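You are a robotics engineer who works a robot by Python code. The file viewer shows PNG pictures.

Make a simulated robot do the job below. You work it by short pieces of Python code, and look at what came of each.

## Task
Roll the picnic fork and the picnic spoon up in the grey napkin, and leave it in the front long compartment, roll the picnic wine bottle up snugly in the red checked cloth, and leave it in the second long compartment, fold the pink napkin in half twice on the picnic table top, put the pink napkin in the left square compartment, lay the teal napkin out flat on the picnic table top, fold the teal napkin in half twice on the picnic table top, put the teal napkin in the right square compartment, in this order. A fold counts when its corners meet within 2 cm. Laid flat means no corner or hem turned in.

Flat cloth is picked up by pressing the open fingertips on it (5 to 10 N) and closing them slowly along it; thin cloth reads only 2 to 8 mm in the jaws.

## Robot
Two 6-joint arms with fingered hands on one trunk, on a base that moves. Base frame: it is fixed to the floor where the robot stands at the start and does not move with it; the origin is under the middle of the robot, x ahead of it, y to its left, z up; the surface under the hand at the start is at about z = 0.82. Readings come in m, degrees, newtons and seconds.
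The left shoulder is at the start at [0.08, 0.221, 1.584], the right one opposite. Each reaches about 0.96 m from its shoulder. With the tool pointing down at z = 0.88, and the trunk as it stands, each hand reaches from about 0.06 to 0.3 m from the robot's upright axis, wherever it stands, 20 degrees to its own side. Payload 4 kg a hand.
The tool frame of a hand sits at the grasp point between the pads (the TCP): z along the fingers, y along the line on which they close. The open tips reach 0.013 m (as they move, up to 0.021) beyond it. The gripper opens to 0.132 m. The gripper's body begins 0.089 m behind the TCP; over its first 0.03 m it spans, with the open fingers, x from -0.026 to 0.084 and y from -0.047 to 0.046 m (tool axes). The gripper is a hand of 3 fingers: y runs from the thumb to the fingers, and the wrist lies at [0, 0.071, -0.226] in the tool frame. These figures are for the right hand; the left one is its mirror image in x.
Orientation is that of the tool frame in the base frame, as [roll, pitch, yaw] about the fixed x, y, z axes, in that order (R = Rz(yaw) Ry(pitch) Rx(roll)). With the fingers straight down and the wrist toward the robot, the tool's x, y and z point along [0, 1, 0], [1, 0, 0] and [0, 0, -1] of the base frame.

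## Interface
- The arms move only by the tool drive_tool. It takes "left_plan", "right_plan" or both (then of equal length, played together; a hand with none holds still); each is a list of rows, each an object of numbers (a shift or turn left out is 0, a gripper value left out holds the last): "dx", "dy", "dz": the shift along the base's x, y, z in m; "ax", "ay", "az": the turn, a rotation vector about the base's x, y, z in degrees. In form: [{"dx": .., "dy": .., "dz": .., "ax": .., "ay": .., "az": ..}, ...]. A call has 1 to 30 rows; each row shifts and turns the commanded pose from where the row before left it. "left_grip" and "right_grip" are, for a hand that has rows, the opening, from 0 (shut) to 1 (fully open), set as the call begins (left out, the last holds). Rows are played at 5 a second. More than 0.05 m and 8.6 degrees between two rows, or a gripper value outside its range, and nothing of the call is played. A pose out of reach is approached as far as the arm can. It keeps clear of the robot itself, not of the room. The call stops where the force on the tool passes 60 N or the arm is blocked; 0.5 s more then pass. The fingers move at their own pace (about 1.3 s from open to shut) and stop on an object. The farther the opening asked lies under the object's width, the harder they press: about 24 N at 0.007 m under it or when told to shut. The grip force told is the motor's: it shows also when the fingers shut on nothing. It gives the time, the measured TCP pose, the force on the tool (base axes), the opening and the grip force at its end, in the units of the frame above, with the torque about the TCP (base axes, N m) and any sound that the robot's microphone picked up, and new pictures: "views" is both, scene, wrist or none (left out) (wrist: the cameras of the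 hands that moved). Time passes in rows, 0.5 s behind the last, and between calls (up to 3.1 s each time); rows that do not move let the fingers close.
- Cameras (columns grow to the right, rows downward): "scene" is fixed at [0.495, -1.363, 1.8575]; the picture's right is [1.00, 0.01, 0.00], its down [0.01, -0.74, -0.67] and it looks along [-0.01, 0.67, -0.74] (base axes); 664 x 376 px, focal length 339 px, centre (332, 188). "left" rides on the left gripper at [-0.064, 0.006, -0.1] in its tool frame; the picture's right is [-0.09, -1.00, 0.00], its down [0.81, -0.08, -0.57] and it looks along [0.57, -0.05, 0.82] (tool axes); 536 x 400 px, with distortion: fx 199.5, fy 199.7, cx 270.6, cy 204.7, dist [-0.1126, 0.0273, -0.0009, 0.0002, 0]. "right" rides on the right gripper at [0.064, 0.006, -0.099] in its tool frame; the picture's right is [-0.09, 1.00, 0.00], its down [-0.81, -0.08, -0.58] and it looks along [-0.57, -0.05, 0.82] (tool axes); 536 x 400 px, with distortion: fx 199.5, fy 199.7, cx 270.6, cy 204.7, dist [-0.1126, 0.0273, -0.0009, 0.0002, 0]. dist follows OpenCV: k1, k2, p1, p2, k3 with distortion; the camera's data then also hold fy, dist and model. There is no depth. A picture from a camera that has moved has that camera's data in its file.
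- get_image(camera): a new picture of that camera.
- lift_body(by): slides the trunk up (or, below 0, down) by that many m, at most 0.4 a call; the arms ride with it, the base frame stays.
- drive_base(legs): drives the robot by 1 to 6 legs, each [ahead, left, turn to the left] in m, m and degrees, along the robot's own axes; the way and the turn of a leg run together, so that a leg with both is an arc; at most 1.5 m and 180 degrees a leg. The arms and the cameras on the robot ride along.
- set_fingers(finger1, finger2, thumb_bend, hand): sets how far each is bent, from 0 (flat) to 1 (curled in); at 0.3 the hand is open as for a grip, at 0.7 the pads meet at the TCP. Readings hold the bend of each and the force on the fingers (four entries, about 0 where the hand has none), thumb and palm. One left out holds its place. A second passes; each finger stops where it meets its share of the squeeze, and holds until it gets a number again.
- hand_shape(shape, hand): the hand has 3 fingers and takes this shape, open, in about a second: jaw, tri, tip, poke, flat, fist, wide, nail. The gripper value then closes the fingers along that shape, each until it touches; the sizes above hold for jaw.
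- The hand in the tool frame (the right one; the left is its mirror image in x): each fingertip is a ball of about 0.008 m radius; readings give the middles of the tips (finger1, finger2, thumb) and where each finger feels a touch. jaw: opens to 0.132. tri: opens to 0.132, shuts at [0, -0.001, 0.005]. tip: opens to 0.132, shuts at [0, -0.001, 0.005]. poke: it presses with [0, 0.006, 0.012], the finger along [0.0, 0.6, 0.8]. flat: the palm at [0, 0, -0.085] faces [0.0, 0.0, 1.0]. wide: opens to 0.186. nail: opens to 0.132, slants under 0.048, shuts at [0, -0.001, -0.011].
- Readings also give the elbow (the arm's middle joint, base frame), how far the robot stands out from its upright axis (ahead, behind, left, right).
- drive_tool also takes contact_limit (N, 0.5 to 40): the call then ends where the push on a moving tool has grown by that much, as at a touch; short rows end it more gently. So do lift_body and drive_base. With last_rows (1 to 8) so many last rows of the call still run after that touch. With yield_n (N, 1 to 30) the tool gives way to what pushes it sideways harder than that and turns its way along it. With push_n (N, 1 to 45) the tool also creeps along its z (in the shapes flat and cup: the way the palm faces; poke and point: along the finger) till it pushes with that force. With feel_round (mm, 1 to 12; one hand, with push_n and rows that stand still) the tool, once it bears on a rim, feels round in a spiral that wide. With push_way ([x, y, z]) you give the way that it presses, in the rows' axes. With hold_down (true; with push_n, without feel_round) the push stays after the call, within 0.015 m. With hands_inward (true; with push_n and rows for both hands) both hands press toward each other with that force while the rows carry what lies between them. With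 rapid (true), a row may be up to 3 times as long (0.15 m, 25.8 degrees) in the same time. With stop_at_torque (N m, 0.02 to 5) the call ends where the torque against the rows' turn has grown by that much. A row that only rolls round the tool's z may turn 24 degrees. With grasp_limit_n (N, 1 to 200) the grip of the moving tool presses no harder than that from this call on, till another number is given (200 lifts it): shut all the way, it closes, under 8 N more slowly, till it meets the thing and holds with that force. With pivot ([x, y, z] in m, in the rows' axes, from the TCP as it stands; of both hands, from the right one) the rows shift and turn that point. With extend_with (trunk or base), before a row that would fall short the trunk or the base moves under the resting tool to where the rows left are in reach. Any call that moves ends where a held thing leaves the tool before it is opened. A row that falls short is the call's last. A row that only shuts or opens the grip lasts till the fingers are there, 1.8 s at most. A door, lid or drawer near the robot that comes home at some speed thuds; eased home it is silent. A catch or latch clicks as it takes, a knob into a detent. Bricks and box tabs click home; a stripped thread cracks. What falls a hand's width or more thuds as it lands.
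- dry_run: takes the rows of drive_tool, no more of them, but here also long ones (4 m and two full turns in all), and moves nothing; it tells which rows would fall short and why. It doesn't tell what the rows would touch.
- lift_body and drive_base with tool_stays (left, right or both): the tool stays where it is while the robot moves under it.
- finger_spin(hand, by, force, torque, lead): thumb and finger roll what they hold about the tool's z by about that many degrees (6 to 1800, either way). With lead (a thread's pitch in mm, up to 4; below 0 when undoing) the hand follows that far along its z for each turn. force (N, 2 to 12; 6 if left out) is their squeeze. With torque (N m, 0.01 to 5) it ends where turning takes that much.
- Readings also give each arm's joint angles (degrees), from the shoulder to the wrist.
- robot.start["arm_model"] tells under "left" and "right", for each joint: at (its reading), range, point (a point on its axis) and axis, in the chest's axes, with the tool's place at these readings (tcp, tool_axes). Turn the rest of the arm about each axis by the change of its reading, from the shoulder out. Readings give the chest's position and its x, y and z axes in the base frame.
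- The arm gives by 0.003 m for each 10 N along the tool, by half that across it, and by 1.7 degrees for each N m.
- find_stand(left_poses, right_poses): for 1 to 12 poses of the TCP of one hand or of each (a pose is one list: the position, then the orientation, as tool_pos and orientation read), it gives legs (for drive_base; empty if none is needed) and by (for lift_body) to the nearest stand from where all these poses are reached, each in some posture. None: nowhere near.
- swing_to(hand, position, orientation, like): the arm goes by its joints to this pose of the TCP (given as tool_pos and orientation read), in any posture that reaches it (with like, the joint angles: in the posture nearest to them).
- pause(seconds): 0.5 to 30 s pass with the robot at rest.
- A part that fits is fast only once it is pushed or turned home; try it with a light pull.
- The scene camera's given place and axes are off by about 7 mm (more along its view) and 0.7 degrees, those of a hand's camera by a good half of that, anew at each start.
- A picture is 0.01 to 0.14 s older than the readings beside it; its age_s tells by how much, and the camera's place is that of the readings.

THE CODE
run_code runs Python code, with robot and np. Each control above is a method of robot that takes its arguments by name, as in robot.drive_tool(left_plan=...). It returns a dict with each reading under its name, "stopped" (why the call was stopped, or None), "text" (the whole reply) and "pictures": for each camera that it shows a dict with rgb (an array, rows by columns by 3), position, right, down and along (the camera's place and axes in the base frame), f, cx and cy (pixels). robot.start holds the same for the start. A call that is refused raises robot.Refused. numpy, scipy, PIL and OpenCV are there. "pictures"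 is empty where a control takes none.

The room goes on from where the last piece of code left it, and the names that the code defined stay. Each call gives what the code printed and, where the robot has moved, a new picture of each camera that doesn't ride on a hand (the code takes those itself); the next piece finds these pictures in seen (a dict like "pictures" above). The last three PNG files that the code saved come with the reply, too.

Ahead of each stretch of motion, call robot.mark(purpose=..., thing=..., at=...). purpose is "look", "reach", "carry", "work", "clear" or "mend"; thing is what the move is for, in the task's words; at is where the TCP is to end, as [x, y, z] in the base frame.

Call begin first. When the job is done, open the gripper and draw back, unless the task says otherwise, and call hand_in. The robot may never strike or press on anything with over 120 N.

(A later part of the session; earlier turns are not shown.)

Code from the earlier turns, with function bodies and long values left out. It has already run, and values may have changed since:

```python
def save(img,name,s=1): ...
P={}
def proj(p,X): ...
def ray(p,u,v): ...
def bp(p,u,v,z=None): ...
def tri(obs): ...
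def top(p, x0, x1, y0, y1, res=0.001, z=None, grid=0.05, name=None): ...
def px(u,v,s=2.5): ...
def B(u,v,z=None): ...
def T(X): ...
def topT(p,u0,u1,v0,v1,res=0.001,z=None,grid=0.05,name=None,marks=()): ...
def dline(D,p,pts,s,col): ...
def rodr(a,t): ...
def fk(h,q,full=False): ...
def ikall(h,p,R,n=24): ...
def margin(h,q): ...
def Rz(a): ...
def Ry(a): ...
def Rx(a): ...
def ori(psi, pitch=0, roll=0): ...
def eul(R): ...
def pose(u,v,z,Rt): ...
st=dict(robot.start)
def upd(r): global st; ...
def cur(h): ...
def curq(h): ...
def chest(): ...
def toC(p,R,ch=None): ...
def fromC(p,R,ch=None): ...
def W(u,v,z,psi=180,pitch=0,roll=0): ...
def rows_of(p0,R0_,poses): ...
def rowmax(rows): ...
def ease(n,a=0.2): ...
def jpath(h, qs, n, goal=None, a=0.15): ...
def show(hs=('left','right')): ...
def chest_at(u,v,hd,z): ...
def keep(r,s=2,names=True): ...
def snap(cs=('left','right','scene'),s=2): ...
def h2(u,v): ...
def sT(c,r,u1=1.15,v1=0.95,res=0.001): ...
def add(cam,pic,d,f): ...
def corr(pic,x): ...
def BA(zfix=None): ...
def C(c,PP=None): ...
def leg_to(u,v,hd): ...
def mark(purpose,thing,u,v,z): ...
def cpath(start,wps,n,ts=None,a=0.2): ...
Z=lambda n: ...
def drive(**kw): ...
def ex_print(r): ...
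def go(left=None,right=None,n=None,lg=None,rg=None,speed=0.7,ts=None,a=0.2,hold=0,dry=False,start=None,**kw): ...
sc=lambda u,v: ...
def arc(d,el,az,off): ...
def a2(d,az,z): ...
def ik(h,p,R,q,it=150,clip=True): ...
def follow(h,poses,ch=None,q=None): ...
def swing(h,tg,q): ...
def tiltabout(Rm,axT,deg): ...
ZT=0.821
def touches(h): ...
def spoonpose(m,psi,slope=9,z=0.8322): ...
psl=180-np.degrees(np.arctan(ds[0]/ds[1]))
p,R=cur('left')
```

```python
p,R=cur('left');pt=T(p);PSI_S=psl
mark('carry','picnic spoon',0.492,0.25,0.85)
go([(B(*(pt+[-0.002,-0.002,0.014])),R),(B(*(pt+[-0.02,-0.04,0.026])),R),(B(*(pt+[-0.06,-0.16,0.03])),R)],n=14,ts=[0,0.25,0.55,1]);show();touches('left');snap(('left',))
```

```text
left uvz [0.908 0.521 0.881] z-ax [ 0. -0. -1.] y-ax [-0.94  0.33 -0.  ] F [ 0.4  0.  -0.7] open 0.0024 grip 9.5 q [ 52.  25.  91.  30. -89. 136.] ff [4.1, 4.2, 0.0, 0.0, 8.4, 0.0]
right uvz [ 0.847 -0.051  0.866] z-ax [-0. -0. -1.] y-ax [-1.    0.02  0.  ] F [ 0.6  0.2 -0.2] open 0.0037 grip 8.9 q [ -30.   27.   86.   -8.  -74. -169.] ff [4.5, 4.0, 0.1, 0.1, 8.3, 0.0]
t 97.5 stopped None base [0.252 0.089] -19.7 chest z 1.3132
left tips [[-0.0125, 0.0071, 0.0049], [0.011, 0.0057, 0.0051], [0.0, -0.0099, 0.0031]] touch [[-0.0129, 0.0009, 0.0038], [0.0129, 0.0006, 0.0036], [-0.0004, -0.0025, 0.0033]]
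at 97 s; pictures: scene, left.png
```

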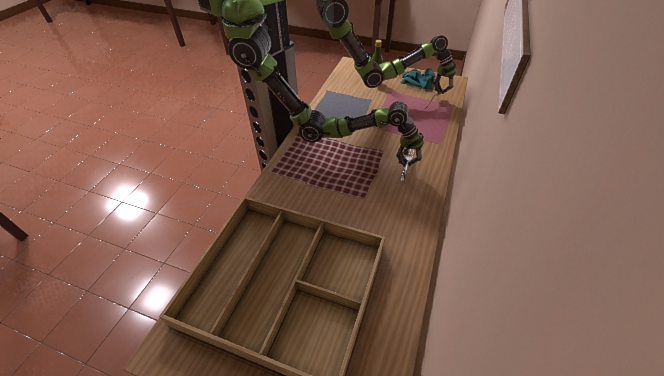

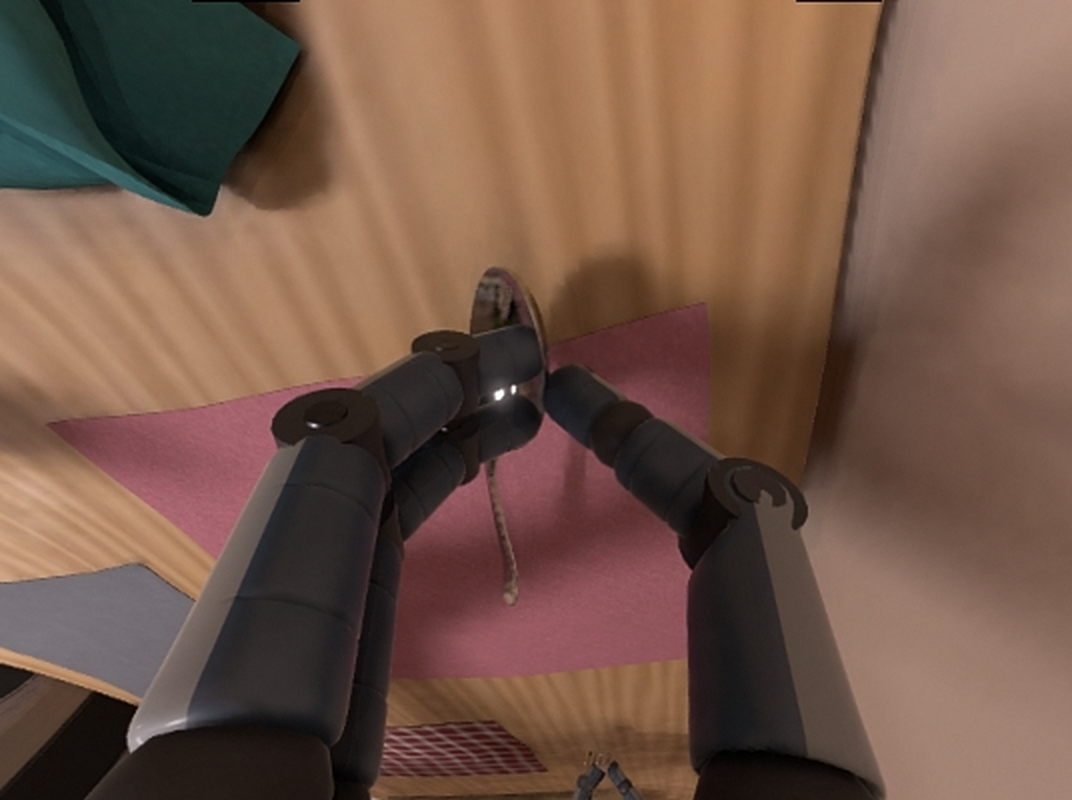

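```python
r=upd(robot.lift_body(by=0.19,tool_stays='both'));ex_print(r);show()
def rel(tg,chT):return fromC(*toC(*tg,chT))
chN=chest_at(-0.03,0.29,0,st['chest position'][2])
tl=rel(W(0.49,0.36,0.885,75),chN);tr=rel(W(0.46,0.06,0.875,165),chN);print(T(tl[0]),T(tr[0]))
ps=go([W(0.85,0.27,0.885,115),tl],[W(0.76,-0.16,0.872,162),tr],dry=True)
```

```text
left uvz [0.908 0.522 0.88 ] z-ax [ 0. -0. -1.] y-ax [-0.94  0.33 -0.  ] F [ 0.5  0.3 -1.1] open 0.0027 grip 9.9 q [ 52.  23.  63.  35. -63. 119.] ff [4.3, 4.2, 0.1, 0.0, 8.5, 0.0]
right uvz [ 0.848 -0.05   0.867] z-ax [-0. -0. -1.] y-ax [-1.    0.02  0.  ] F [-0.   0.3 -0.7] open 0.0037 grip 9.1 q [ -30.   27.   54.  -11.  -42. -163.] ff [4.4, 3.7, 0.0, 0.0, 8.1, 0.1]
t 100.8 stopped None base [0.252 0.089] -19.7 chest z 1.5036
[ 0.759 -0.019  0.884] [ 0.63  -0.292  0.874]
left n 21 ik err 0.0 margin 21.5 maxdq 3.9 end [-11.  13.  78.  40. -93.  87.]
right n 21 ik err 0.0 margin 9.4 maxdq 3.7 end [  -1.   -7.   99.  -13.  -54. -160.]
every row is in reach
at 101 s; pictures: scene
```

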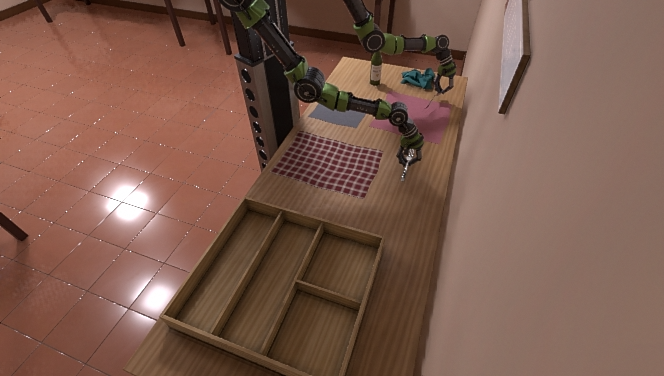

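```python
mark('carry','picnic fork and picnic spoon',0.49,0.36,0.885)
r=go([W(0.85,0.27,0.885,115),tl],[W(0.76,-0.16,0.872,162),tr],n=22);show()
if not r['stopped'] and st['left_finger forces'][4]>4 and st['right_finger forces'][4]>4:
    r=upd(robot.drive_base(legs=[leg_to(-0.03,0.29,0)]));ex_print(r);show()
snap()
```

```text
left uvz [ 0.759 -0.021  0.883] z-ax [-0. -0. -1.] y-ax [ 0.57  0.82 -0.01] F [-0.3 -1.  -0.5] open 0.003 grip 10.8 q [-10.  13.  78.  40. -93.  87.] ff [4.0, 4.2, 0.0, 0.0, 8.0, 0.1]
right uvz [ 0.631 -0.293  0.873] z-ax [ 0.   -0.01 -1.  ] y-ax [-0.82  0.57 -0.01] F [-0.1  0.5  0. ] open 0.0037 grip 8.4 q [  -2.   -7.   99.  -14.  -54. -159.] ff [4.3, 3.8, 0.0, 0.0, 8.0, 0.0]
t 106.7 stopped None base [0.252 0.089] -19.7 chest z 1.5037
left uvz [0.486 0.354 0.883] z-ax [-0. -0. -1.] y-ax [ 0.27  0.96 -0.01] F [ 0.3 -0.2 -0.4] open 0.003 grip 9.8 q [-10.  13.  78.  40. -93.  87.] ff [4.0, 4.1, 0.0, 0.1, 7.9, 0.0]
right uvz [0.455 0.056 0.873] z-ax [-0. -0. -1.] y-ax [-0.97  0.26  0.  ] F [ 0.1 -0.2 -1. ] open 0.0037 grip 8.8 q [  -2.   -7.   99.  -13.  -54. -159.] ff [4.3, 3.7, 0.0, 0.0, 7.9, 0.0]
t 109.8 stopped None base [-0.034  0.289] -0.3 chest z 1.5018
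at 110 s; pictures: scene, left.png, right.png
```

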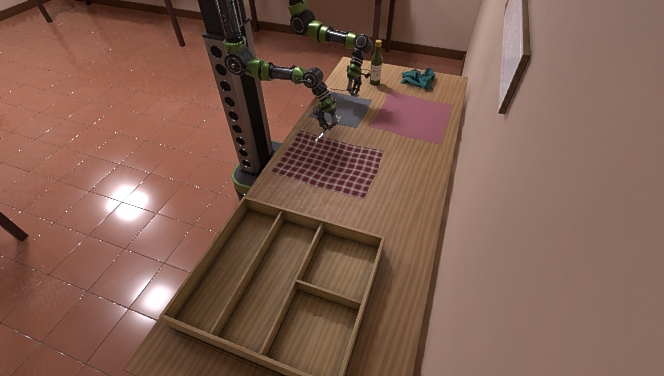

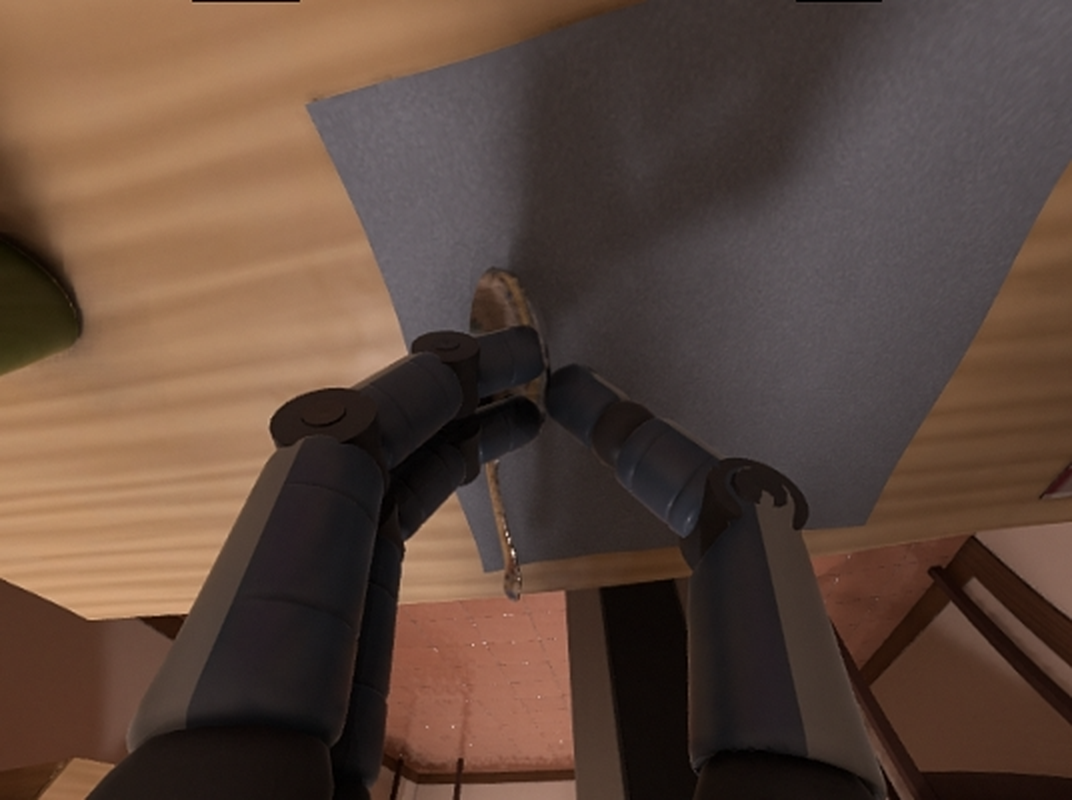

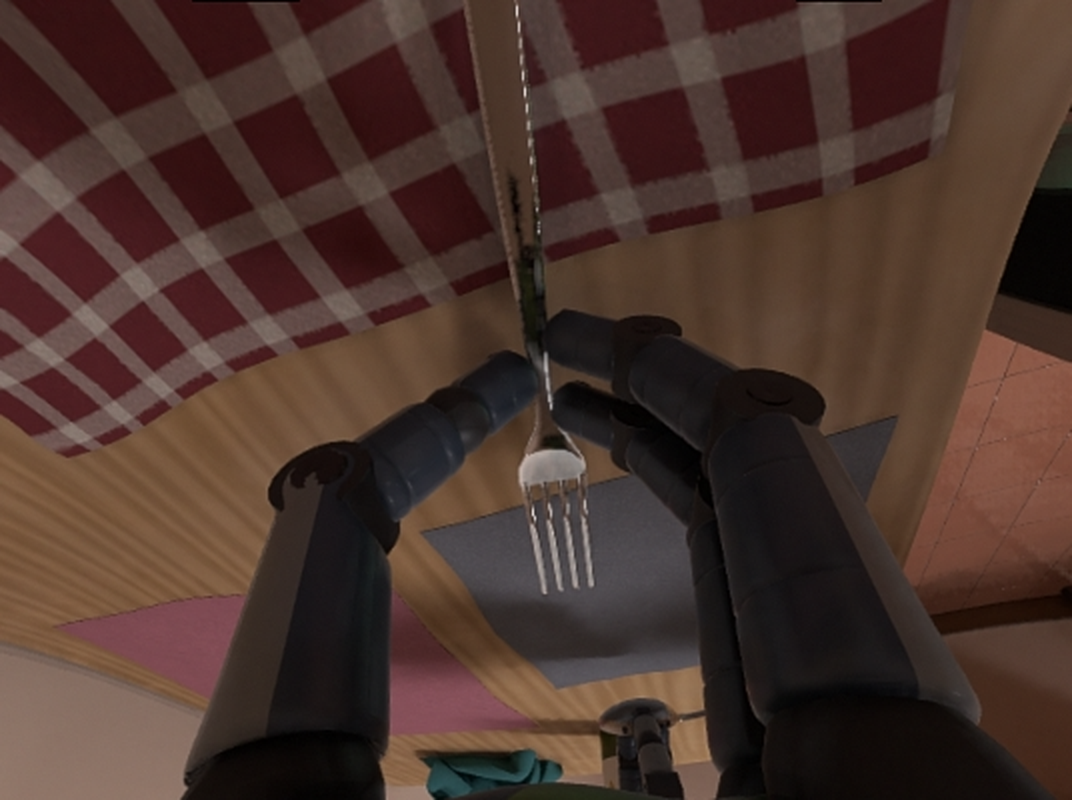

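```python
ZC=0.823
for h,uvs in dict(left=[(305,102),(485,573),(867,526),(650,0)],right=[(423,533),(897,416),(557,688)]).items():
    for uv in uvs:print(h,T(bp(C(h),*h2(*uv),ZC)))
ps=go([W(0.48,0.28,0.88,35,12),W(0.478,0.228,0.868,0,22),W(0.477,0.226,0.848,0,24)],[W(0.455,0.02,0.873,165),W(0.455,-0.02,0.873,160),W(0.455,-0.02,0.873,160)],dry=True,ts=[0,0.45,0.85,1])
```

```text
left [0.576 0.417 0.823]
left [0.308 0.425 0.823]
left [0.303 0.16  0.823]
left [0.581 0.303 0.823]
right [0.57  0.159 0.823]
right [0.303 0.165 0.823]
right [0.579 0.43  0.823]
left n 14 ik err 0.0001 margin 12.8 maxdq 5.5 end [-35.  18.  66.   9. -97.  35.]
right n 14 ik err 0.0001 margin 3.2 maxdq 1.6 end [  10.   -5.   98.   -8.  -53. -168.]
every row is in reach
at 110 s; pictures: scene
```

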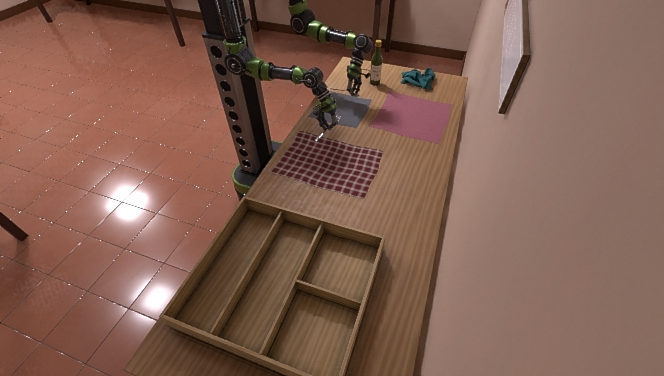

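```python
mark('carry','picnic spoon',0.479,0.226,0.848)
r=go([W(0.481,0.28,0.88,35,12),W(0.48,0.228,0.868,0,22),W(0.479,0.226,0.851,0,24)],[W(0.455,0.03,0.873,164),W(0.455,0.0,0.873,161),W(0.455,0.0,0.873,161)],n=16,ts=[0,0.45,0.8,1]);show();snap(('left','right'))
```

```text
left uvz [0.478 0.225 0.851] z-ax [ 0.4   0.   -0.91] y-ax [0.91 0.   0.4 ] F [ 0.  -0.4 -0.4] open 0.0032 grip 10.4 q [-35.  18.  66.   9. -98.  35.] ff [4.1, 3.9, 0.0, 0.0, 8.1, 0.0]
right uvz [0.454 0.002 0.874] z-ax [ 0. -0. -1.] y-ax [-0.95  0.33 -0.  ] F [ 0.8 -0.7  0. ] open 0.0045 grip 8.9 q [   7.   -6.   98.  -10.  -53. -165.] ff [4.1, 4.1, 0.1, 0.0, 8.1, 0.0]
t 113.5 stopped None base [-0.034  0.289] -0.3 chest z 1.5025
at 113 s; pictures: scene, left.png, right.png
```

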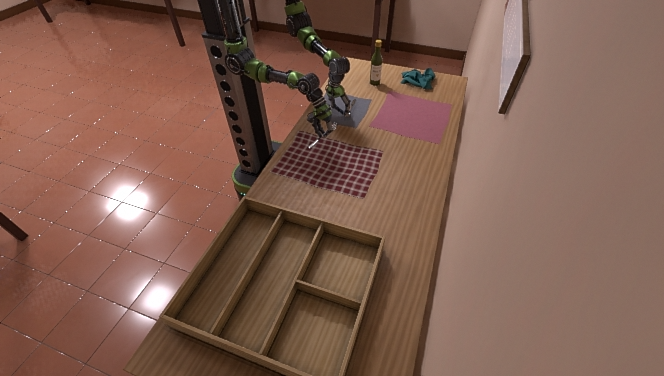

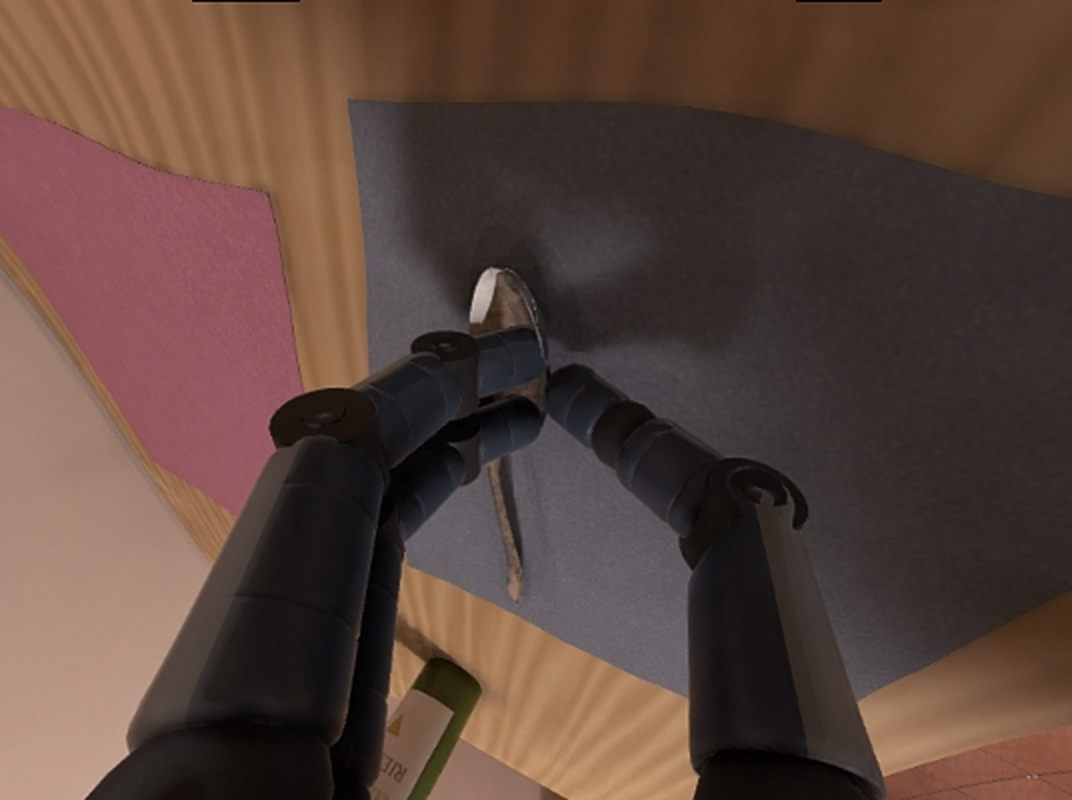

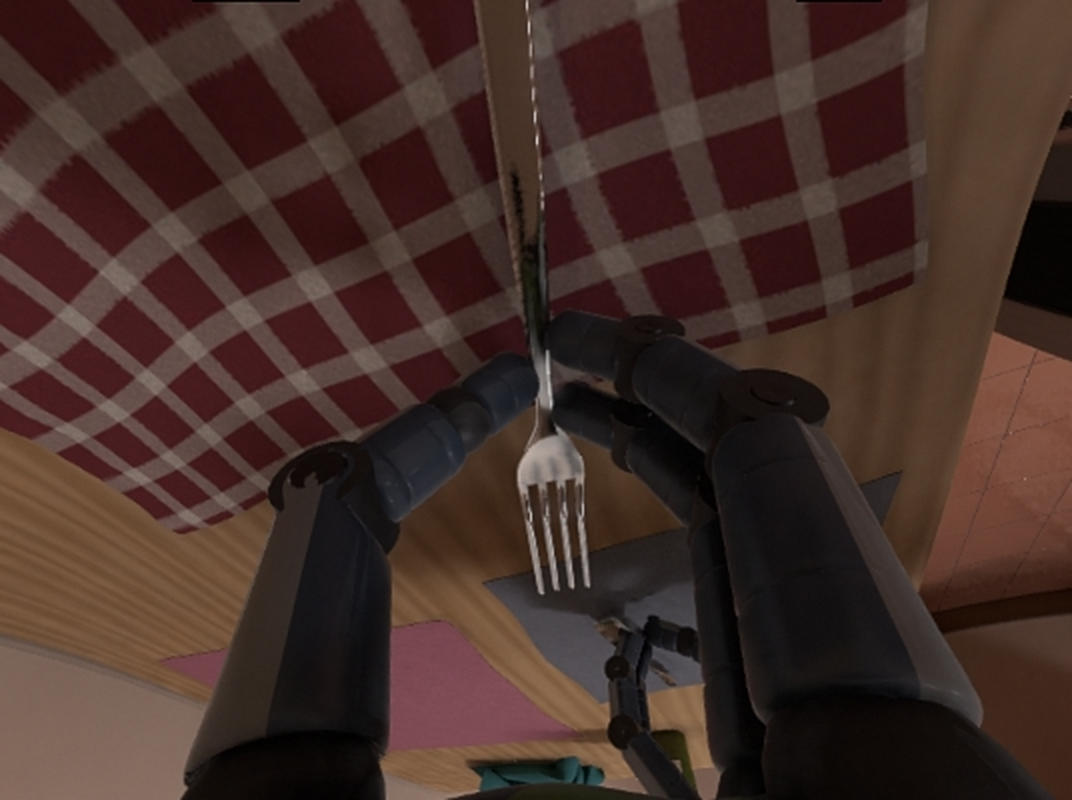

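```python
go(W(0.478,0.226,0.8445,0,24),n=3)
mark('clear','picnic spoon',0.47,0.25,0.90)
go([W(0.478,0.226,0.846,0,24),W(0.474,0.228,0.87,0,25),W(0.46,0.26,0.905,0,30)],n=9,ts=[0,0.4,0.7,1],lg=0.17,a=0.1);show();snap(('left','right'))
topT(C('left'),0.28,0.62,0.12,0.46,res=0.0004,z=ZC,grid=0.02,name='top.png')
```

```text
left uvz [0.461 0.26  0.905] z-ax [ 0.5  -0.01 -0.87] y-ax [0.87 0.   0.5 ] F [-1.1  0.6  0.2] open 0.023 grip 0.1 q [ -34.    8.   88.    6. -104.   36.] ff [0.0, 0.0, 0.0, 0.0, 0.0, 0.0]
right uvz [0.454 0.002 0.875] z-ax [ 0. -0. -1.] y-ax [-0.95  0.33 -0.  ] F [-0.  -0.9 -0.6] open 0.0045 grip 9.2 q [   7.   -6.   98.  -10.  -53. -165.] ff [4.1, 4.2, 0.0, 0.0, 8.1, 0.1]
t 116.8 stopped None base [-0.034  0.289] -0.3 chest z 1.5029
at 117 s; pictures: scene, left.png, right.png, top.png
```

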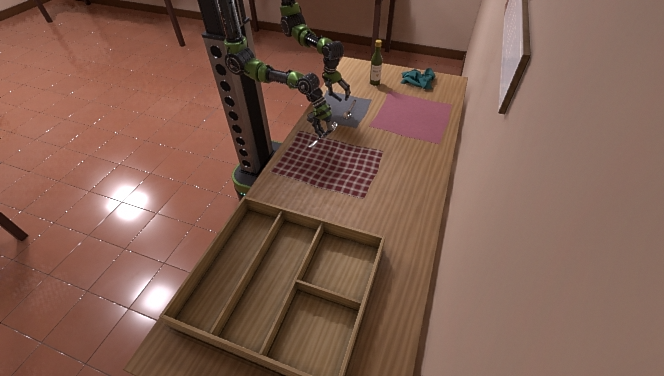

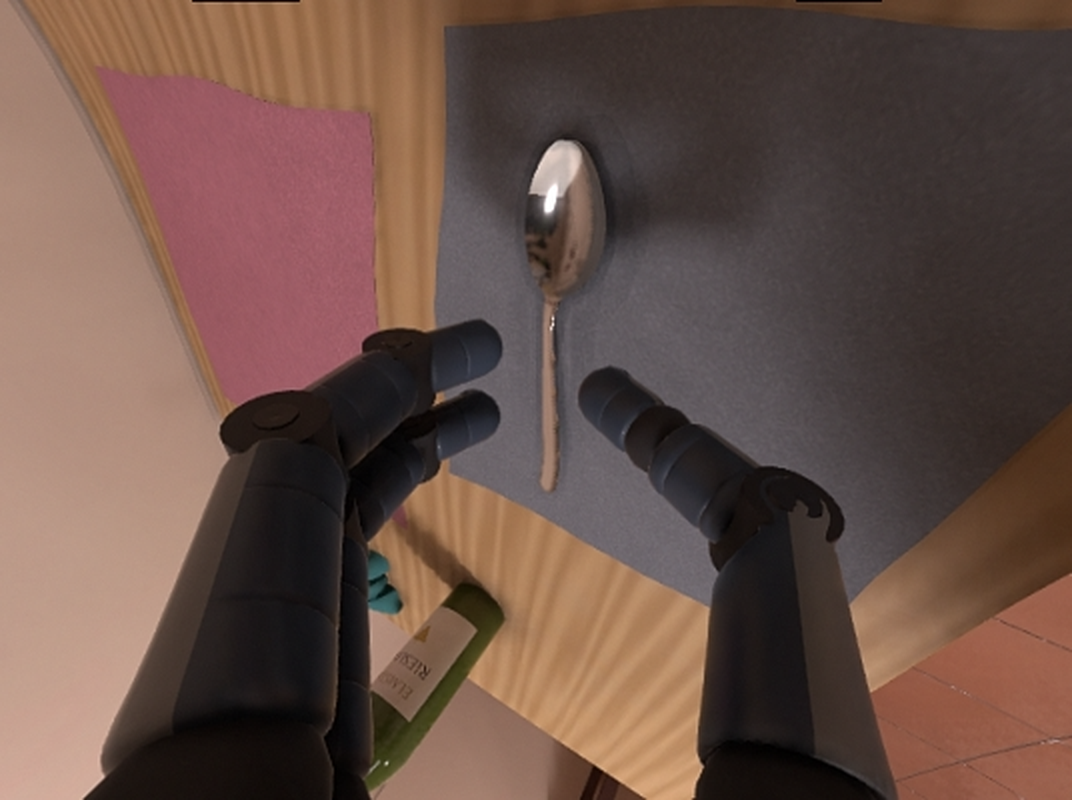

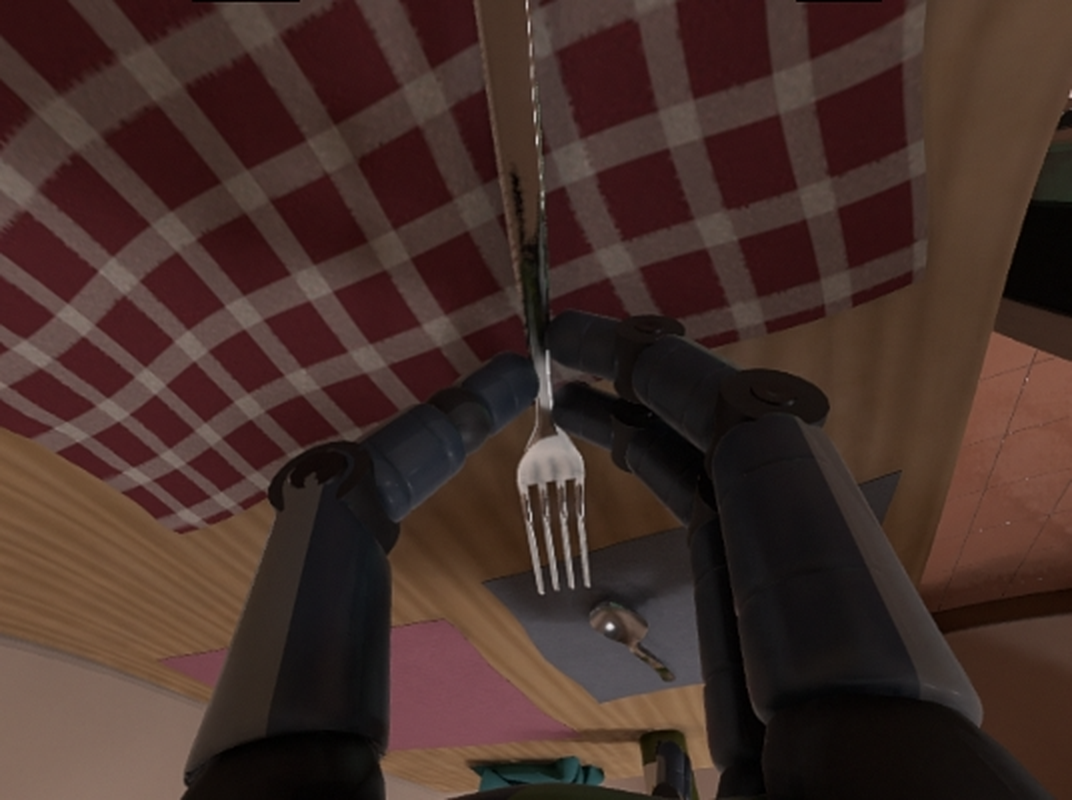

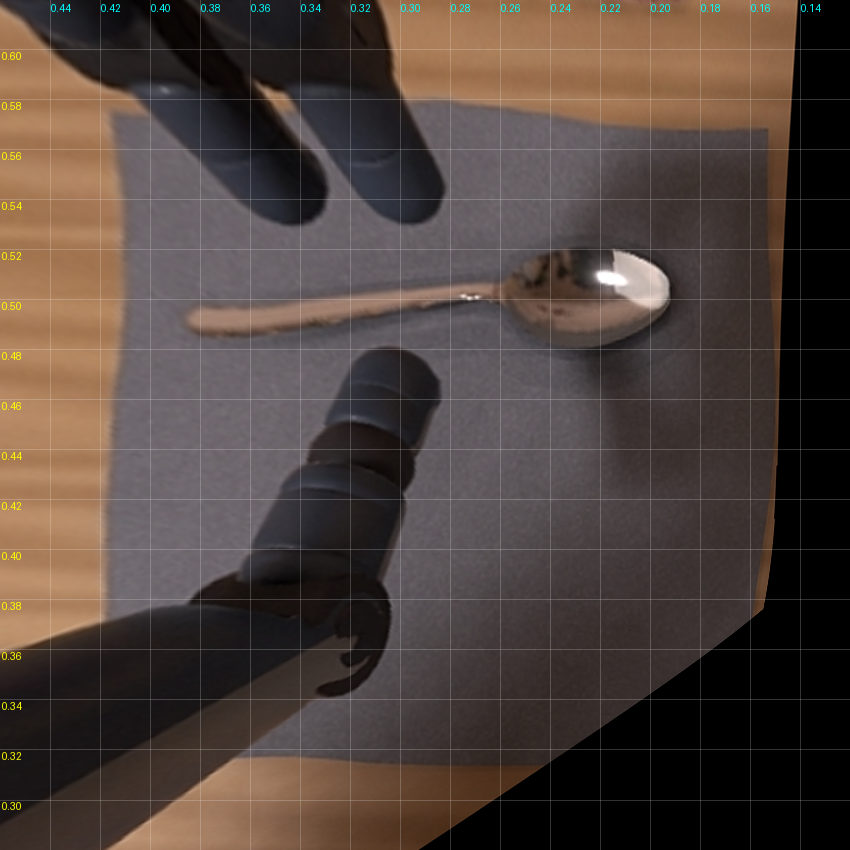

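```python
BOT=np.array([0.543,0.581])
def spheres(h,q,ch=None,op=0.04):
    p,R,axs,pts=fk(h,q,True);m=1 if h=='right' else -1;S=[]
    for a,b,r in[(pts[1],pts[2],0.06),(pts[2],pts[3],0.06),(pts[3],pts[4],0.042)]:
        for s in np.linspace(0,1,5):S.append((a+(b-a)*s,r))
    S+=[(pts[2],0.075),(pts[4],0.058),(pts[5],0.04),(p+R@[0,0,-0.12],0.048),(p+R@[m*0.066,0.006,-0.11],0.02)]
    w=op/2+0.008;k=0.047+0.2*op
    for x in(0.012,-0.012):S+=[(p+R@[x,w,0.005],0.008),(p+R@[x,k,-0.04],0.012)]
    S+=[(p+R@[0,-w,0.004],0.008),(p+R@[0,-k,-0.04],0.014)]
    return np.array([T(fromC(c,np.eye(3),ch)[0]) for c,r in S]),np.array([r for c,r in S])
def clear(QL,QR,op=0.04,ch=None,bottle=True):
    out=[]
    for ql,qr in zip(QL,QR):
        a,ra=spheres('left',ql,ch,op);b,rb=spheres('right',qr,ch,op)
        d=(np.linalg.norm(a[:,None]-b[None],axis=2)-ra[:,None]-rb[None]).min()
        c=np.r_[a,b];rc=np.r_[ra,rb]
        db=9
        if bottle:
            for z,r in[(0.85,0.03),(0.89,0.03),(0.93,0.03),(0.97,0.028),(1.01,0.016),(1.05,0.016)]:db=min(db,(np.linalg.norm(c-np.r_[BOT,z],axis=1)-rc-r).min())
        out.append((d,db,(a[:,2]-ra).min()-ZT,(b[:,2]-rb).min()-ZT))
    out=np.array(out);print('min hand-hand %.3f bottle %.3f table L %.3f R %.3f'%tuple(out.min(0)));return out
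tl=W(0.47,0.43,0.93,-178)
gl=[q for q in ikall('left',*toC(*tl),14) if q[4]<0][0];print(gl)
q0=curq('left');qm=(q0+gl)/2+[-2,-10,8,0,0,0]
pl=jpath('left',[qm,gl],29)
pr=cpath(cur('right'),[W(0.456,0.04,0.873,165),W(0.464,0.262,0.868,180),W(0.466,0.285,0.856,180)],29,ts=[0,0.4,0.85,1])
for a in pl[::3]:print(T(a[0]))
QL,e1=follow('left',pl);QR,e2=follow('right',pr);print(e1,e2,rowmax(rows_of(*cur('left'),pl)));o=clear(QL,QR);print(o[:,0])
```

```text
[ -12.7     -2.876  103.892  -10.691  -62.475 -163.434]
[0.462 0.259 0.905]
[0.465 0.25  0.907]
[0.458 0.242 0.913]
[0.439 0.241 0.919]
[0.413 0.25  0.921]
[0.401 0.267 0.923]
[0.409 0.293 0.923]
[0.423 0.333 0.921]
[0.446 0.383 0.922]
[0.467 0.425 0.929]
1.9506088817874895e-05 8.503629543679023e-05 (np.float64(0.02003316699798296), np.float64(7.386730000743307))
min hand-hand 0.031 bottle 0.085 table L 0.060 R 0.024
[0.119 0.121 0.123 0.128 0.133 0.138 0.145 0.147 0.141 0.138 0.136 0.136 0.132 0.126 0.114 0.097 0.08  0.064 0.05  0.04  0.033 0.031 0.036 0.035 0.035 0.038
 0.041 0.043 0.045]
at 117 s; pictures: none, as the robot has not moved
```

```python
pl=jpath('left',[qm+[5,0,0,0,0,0],gl],29)
QL,e1=follow('left',pl);clear(QL,QR)
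def play(pl=None,pr=None,lg=None,rg=None,**kw):
    args={}
    if pl is not None:args['left_plan']=rows_of(*cur('left'),pl)
    if pr is not None:args['right_plan']=rows_of(*cur('right'),pr)
    if lg is not None:args['left_grip']=float(lg)
    if rg is not None:args['right_grip']=float(rg)
    r=upd(robot.drive_tool(**args,**kw));ex_print(r);return r
mark('carry','picnic fork',0.466,0.285,0.842)
r=play(pl,pr,lg=0.3);show();snap(('left','right'))
```

```text
min hand-hand 0.041 bottle 0.085 table L 0.060 R 0.024
left uvz [0.469 0.431 0.929] z-ax [-0.01  0.   -1.  ] y-ax [-1.   -0.04  0.01] F [ 0.5  0.1 -0.5] open 0.0393 grip 0.0 q [ -13.   -3.  105.  -11.  -63. -163.] ff [0.0, 0.1, 0.0, 0.1, 0.0, 0.1]
right uvz [0.467 0.285 0.856] z-ax [ 0. -0. -1.] y-ax [-1.    0.01 -0.  ] F [ 0.4 -0.4 -0.1] open 0.0034 grip 9.0 q [ -32.    5.   83.  -25.  -55. -140.] ff [4.0, 3.6, 0.0, 0.1, 7.5, 0.1]
t 123.1 stopped None base [-0.034  0.289] -0.3 chest z 1.5019
at 123 s; pictures: scene, left.png, right.png
```

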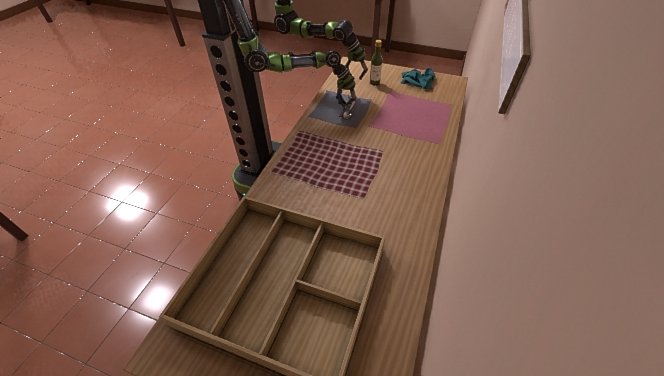

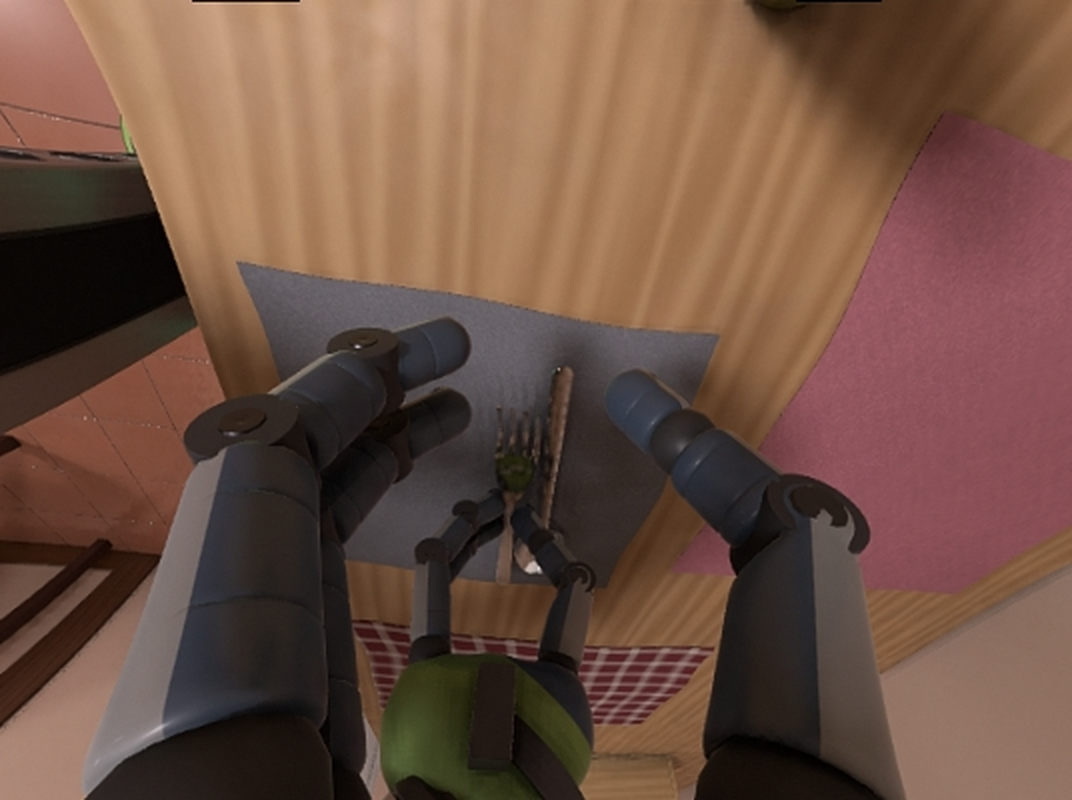

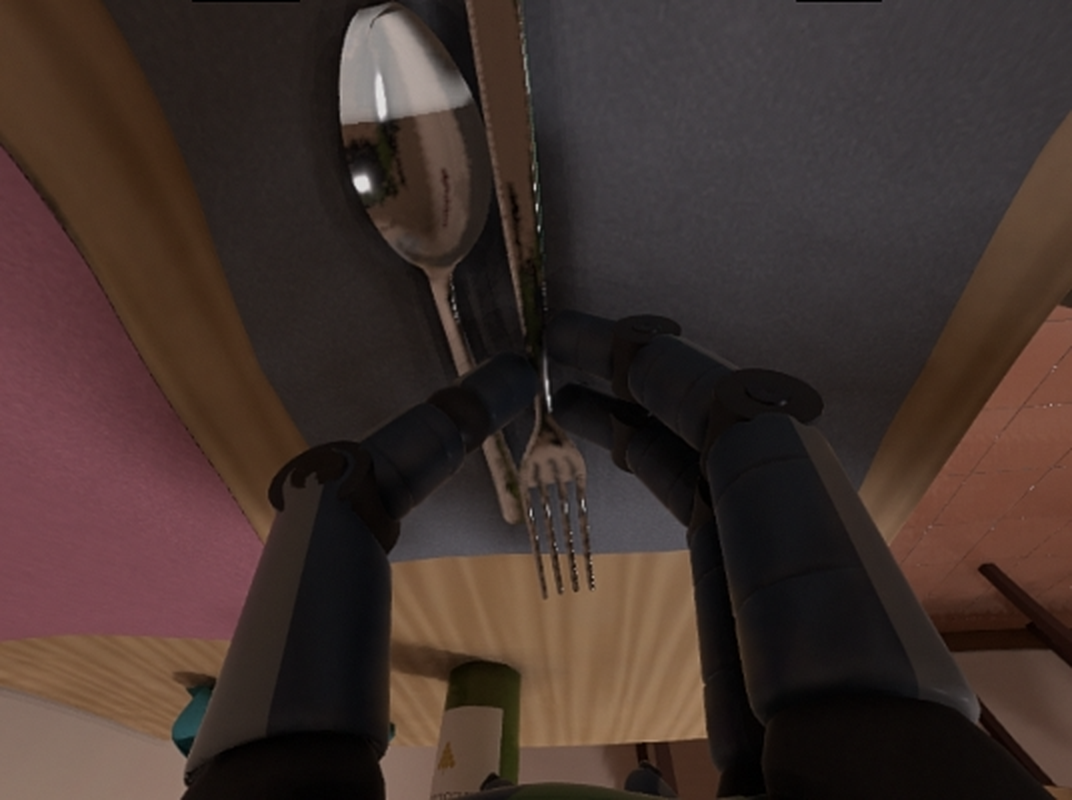

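```python
go(right=W(0.4675,0.288,0.843,180),n=4)
mark('clear','picnic fork',0.468,0.288,0.87)
go(right=[W(0.467,0.288,0.845,180),W(0.467,0.285,0.868,180)],n=5,ts=[0,0.5,1],rg=0.1,a=0.1)
mark('reach','grey napkin',0.542,0.19,0.838)
go([W(0.52,0.40,0.90,-180),W(0.547,0.388,0.858,-180)],[W(0.51,0.225,0.878,180),W(0.542,0.19,0.858,180)],n=9,lg=0.255,rg=0.255);show();snap(('left','right'))
a=topT(C('right'),0.42,0.62,0.13,0.45,res=0.0004,z=ZC,grid=0.02,name='top.png')
```

```text
left uvz [0.547 0.389 0.858] z-ax [ 0.01 -0.   -1.  ] y-ax [-1.    0.01 -0.01] F [-0.8  0.2 -0.7] open 0.0329 grip 0.1 q [ -16.   10.   77.  -13.  -48. -159.] ff [0.0, 0.1, 0.0, 0.0, 0.0, 0.1]
right uvz [0.542 0.189 0.858] z-ax [ 0.  0. -1.] y-ax [-1.  0. -0.] F [ 0.6  0.4 -0.7] open 0.0323 grip 0.2 q [ -16.   10.   78.  -14.  -49. -158.] ff [0.1, 0.0, 0.0, 0.0, 0.0, 0.0]
t 128.3 stopped None base [-0.034  0.289] -0.3 chest z 1.502
at 128 s; pictures: scene, left.png, right.png, top.png
```

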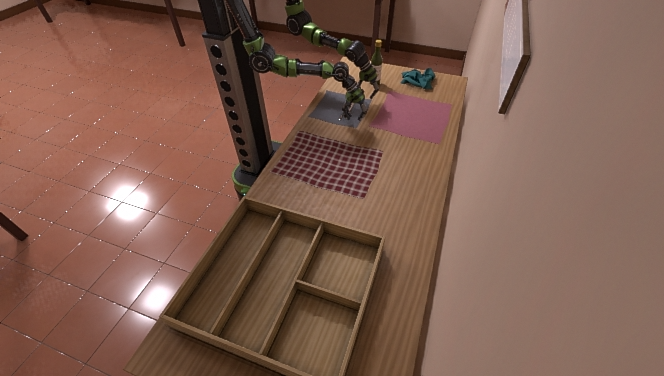

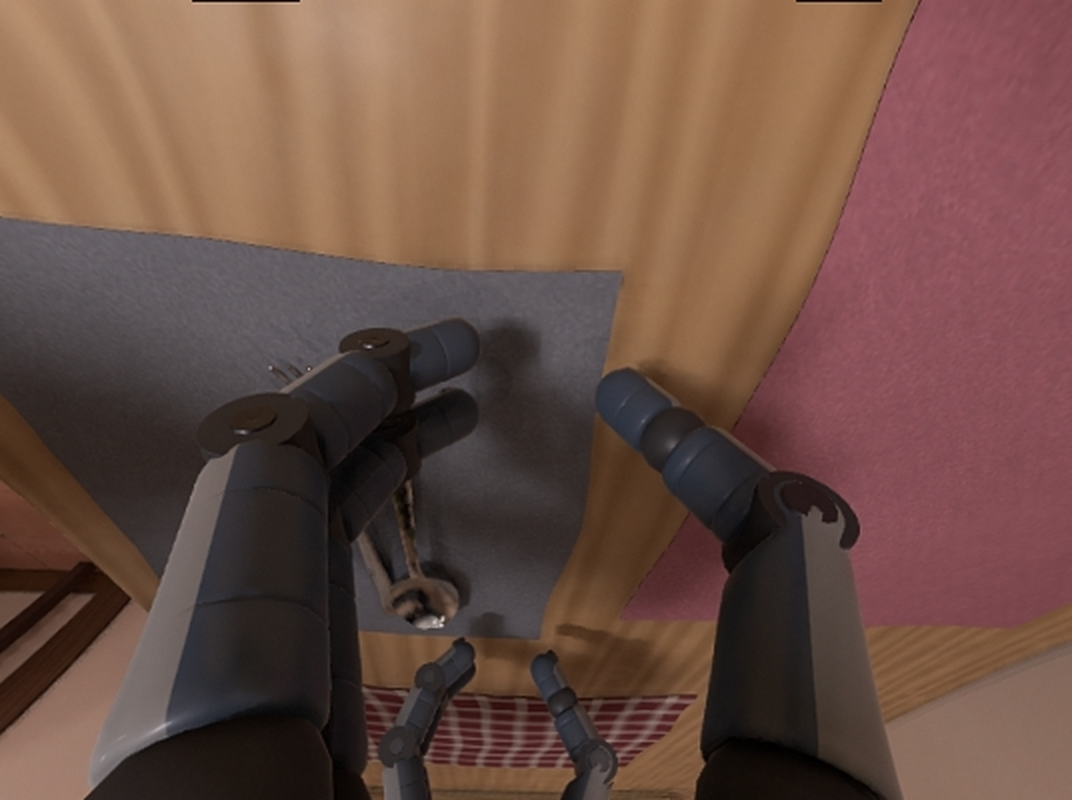

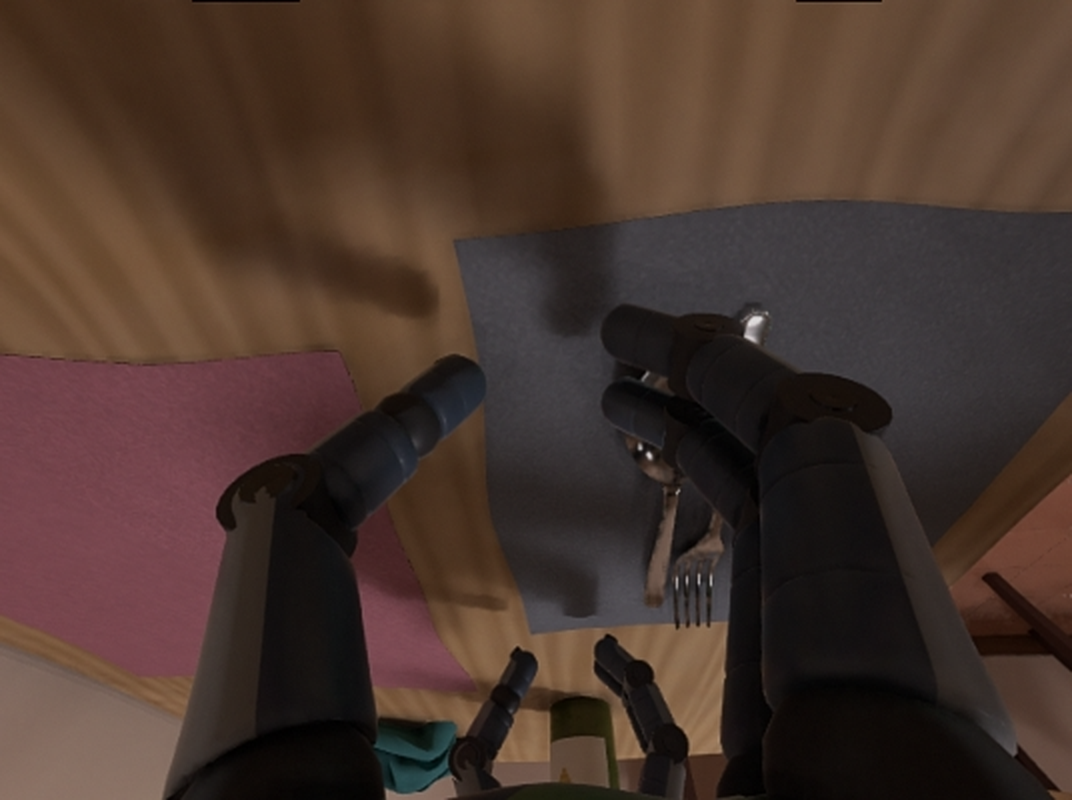

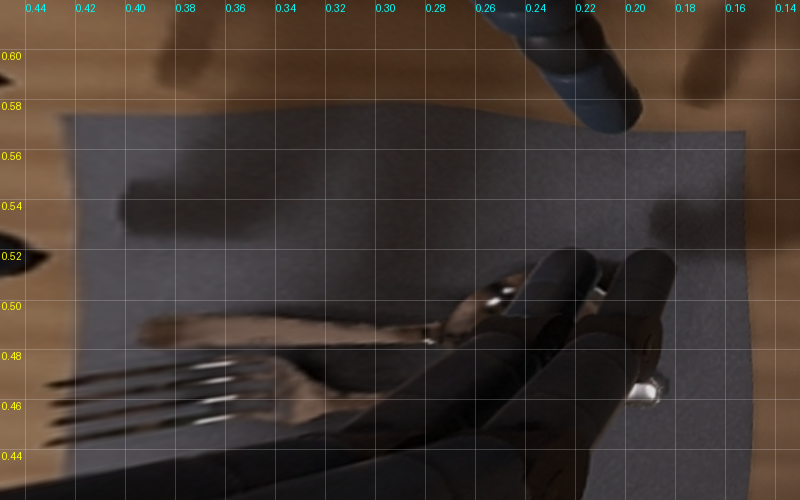

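```python
go(W(0.546,0.389,0.836,-180),W(0.539,0.182,0.836,180),n=4)
mark('work','grey napkin',0.539,0.182,0.834)
drive(left_plan=Z(4),right_plan=Z(4),push_n=7);show();touches('left');touches('right')
drive(left_plan=Z(7),right_plan=Z(7),push_n=7,left_grip=0,right_grip=0,grasp_limit_n=7);show();touches('left');touches('right');snap(('left','right'))
```

```text
left uvz [0.546 0.388 0.835] z-ax [ 0. -0. -1.] y-ax [-1.   -0.01 -0.  ] F [-0.6  2.   7.9] open 0.0339 grip 0.0 q [ -16.   11.   72.  -15.  -45. -157.] ff [0.1, 0.0, 0.1, 0.1, 0.1, 0.0]
right uvz [0.541 0.182 0.835] z-ax [ 0.  0. -1.] y-ax [-1.  0. -0.] F [-1.1 -0.6  6.5] open 0.0345 grip 0.0 q [ -15.   10.   73.  -14.  -45. -158.] ff [0.1, 0.1, 0.0, 0.0, 0.0, 0.0]
t 130.7 stopped None base [-0.034  0.289] -0.3 chest z 1.5016
left tips [[-0.0113, 0.0247, 0.0048], [0.0125, 0.0246, 0.0048], [-0.0003, -0.0259, 0.0045]] touch None
right tips [[0.0132, 0.0254, 0.0048], [-0.0123, 0.0255, 0.0052], [0.0, -0.0264, 0.0039]] touch None
left uvz [0.546 0.387 0.835] z-ax [ 0.01 -0.   -1.  ] y-ax [-1.   -0.   -0.01] F [-1.1 -0.7 10.2] open 0.0002 grip 0.1 q [ -16.   11.   72.  -15.  -44. -157.] ff [0.0, 0.0, 0.0, 0.1, 0.9, 0.0]
right uvz [0.541 0.183 0.836] z-ax [ 0. -0. -1.] y-ax [-1.  0. -0.] F [-1.8  0.6  9.3] open 0.0002 grip 3.2 q [ -15.   10.   73.  -14.  -45. -158.] ff [0.0, 0.0, 0.0, 0.0, 2.6, 0.0]
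t 132.8 stopped None base [-0.034  0.289] -0.3 chest z 1.5017
left tips [[-0.0117, 0.008, 0.0053], [0.0114, 0.0077, 0.0069], [-0.0003, -0.0061, 0.0053]] touch [None, None, [-0.0022, -0.0075, 0.0163]]
right tips [[0.0122, 0.0068, 0.0074], [-0.0119, 0.0074, 0.0069], [0.0003, -0.0061, 0.0063]] touch [None, None, [0.0009, -0.0068, 0.0159]]
at 133 s; pictures: scene, left.png, right.png
```

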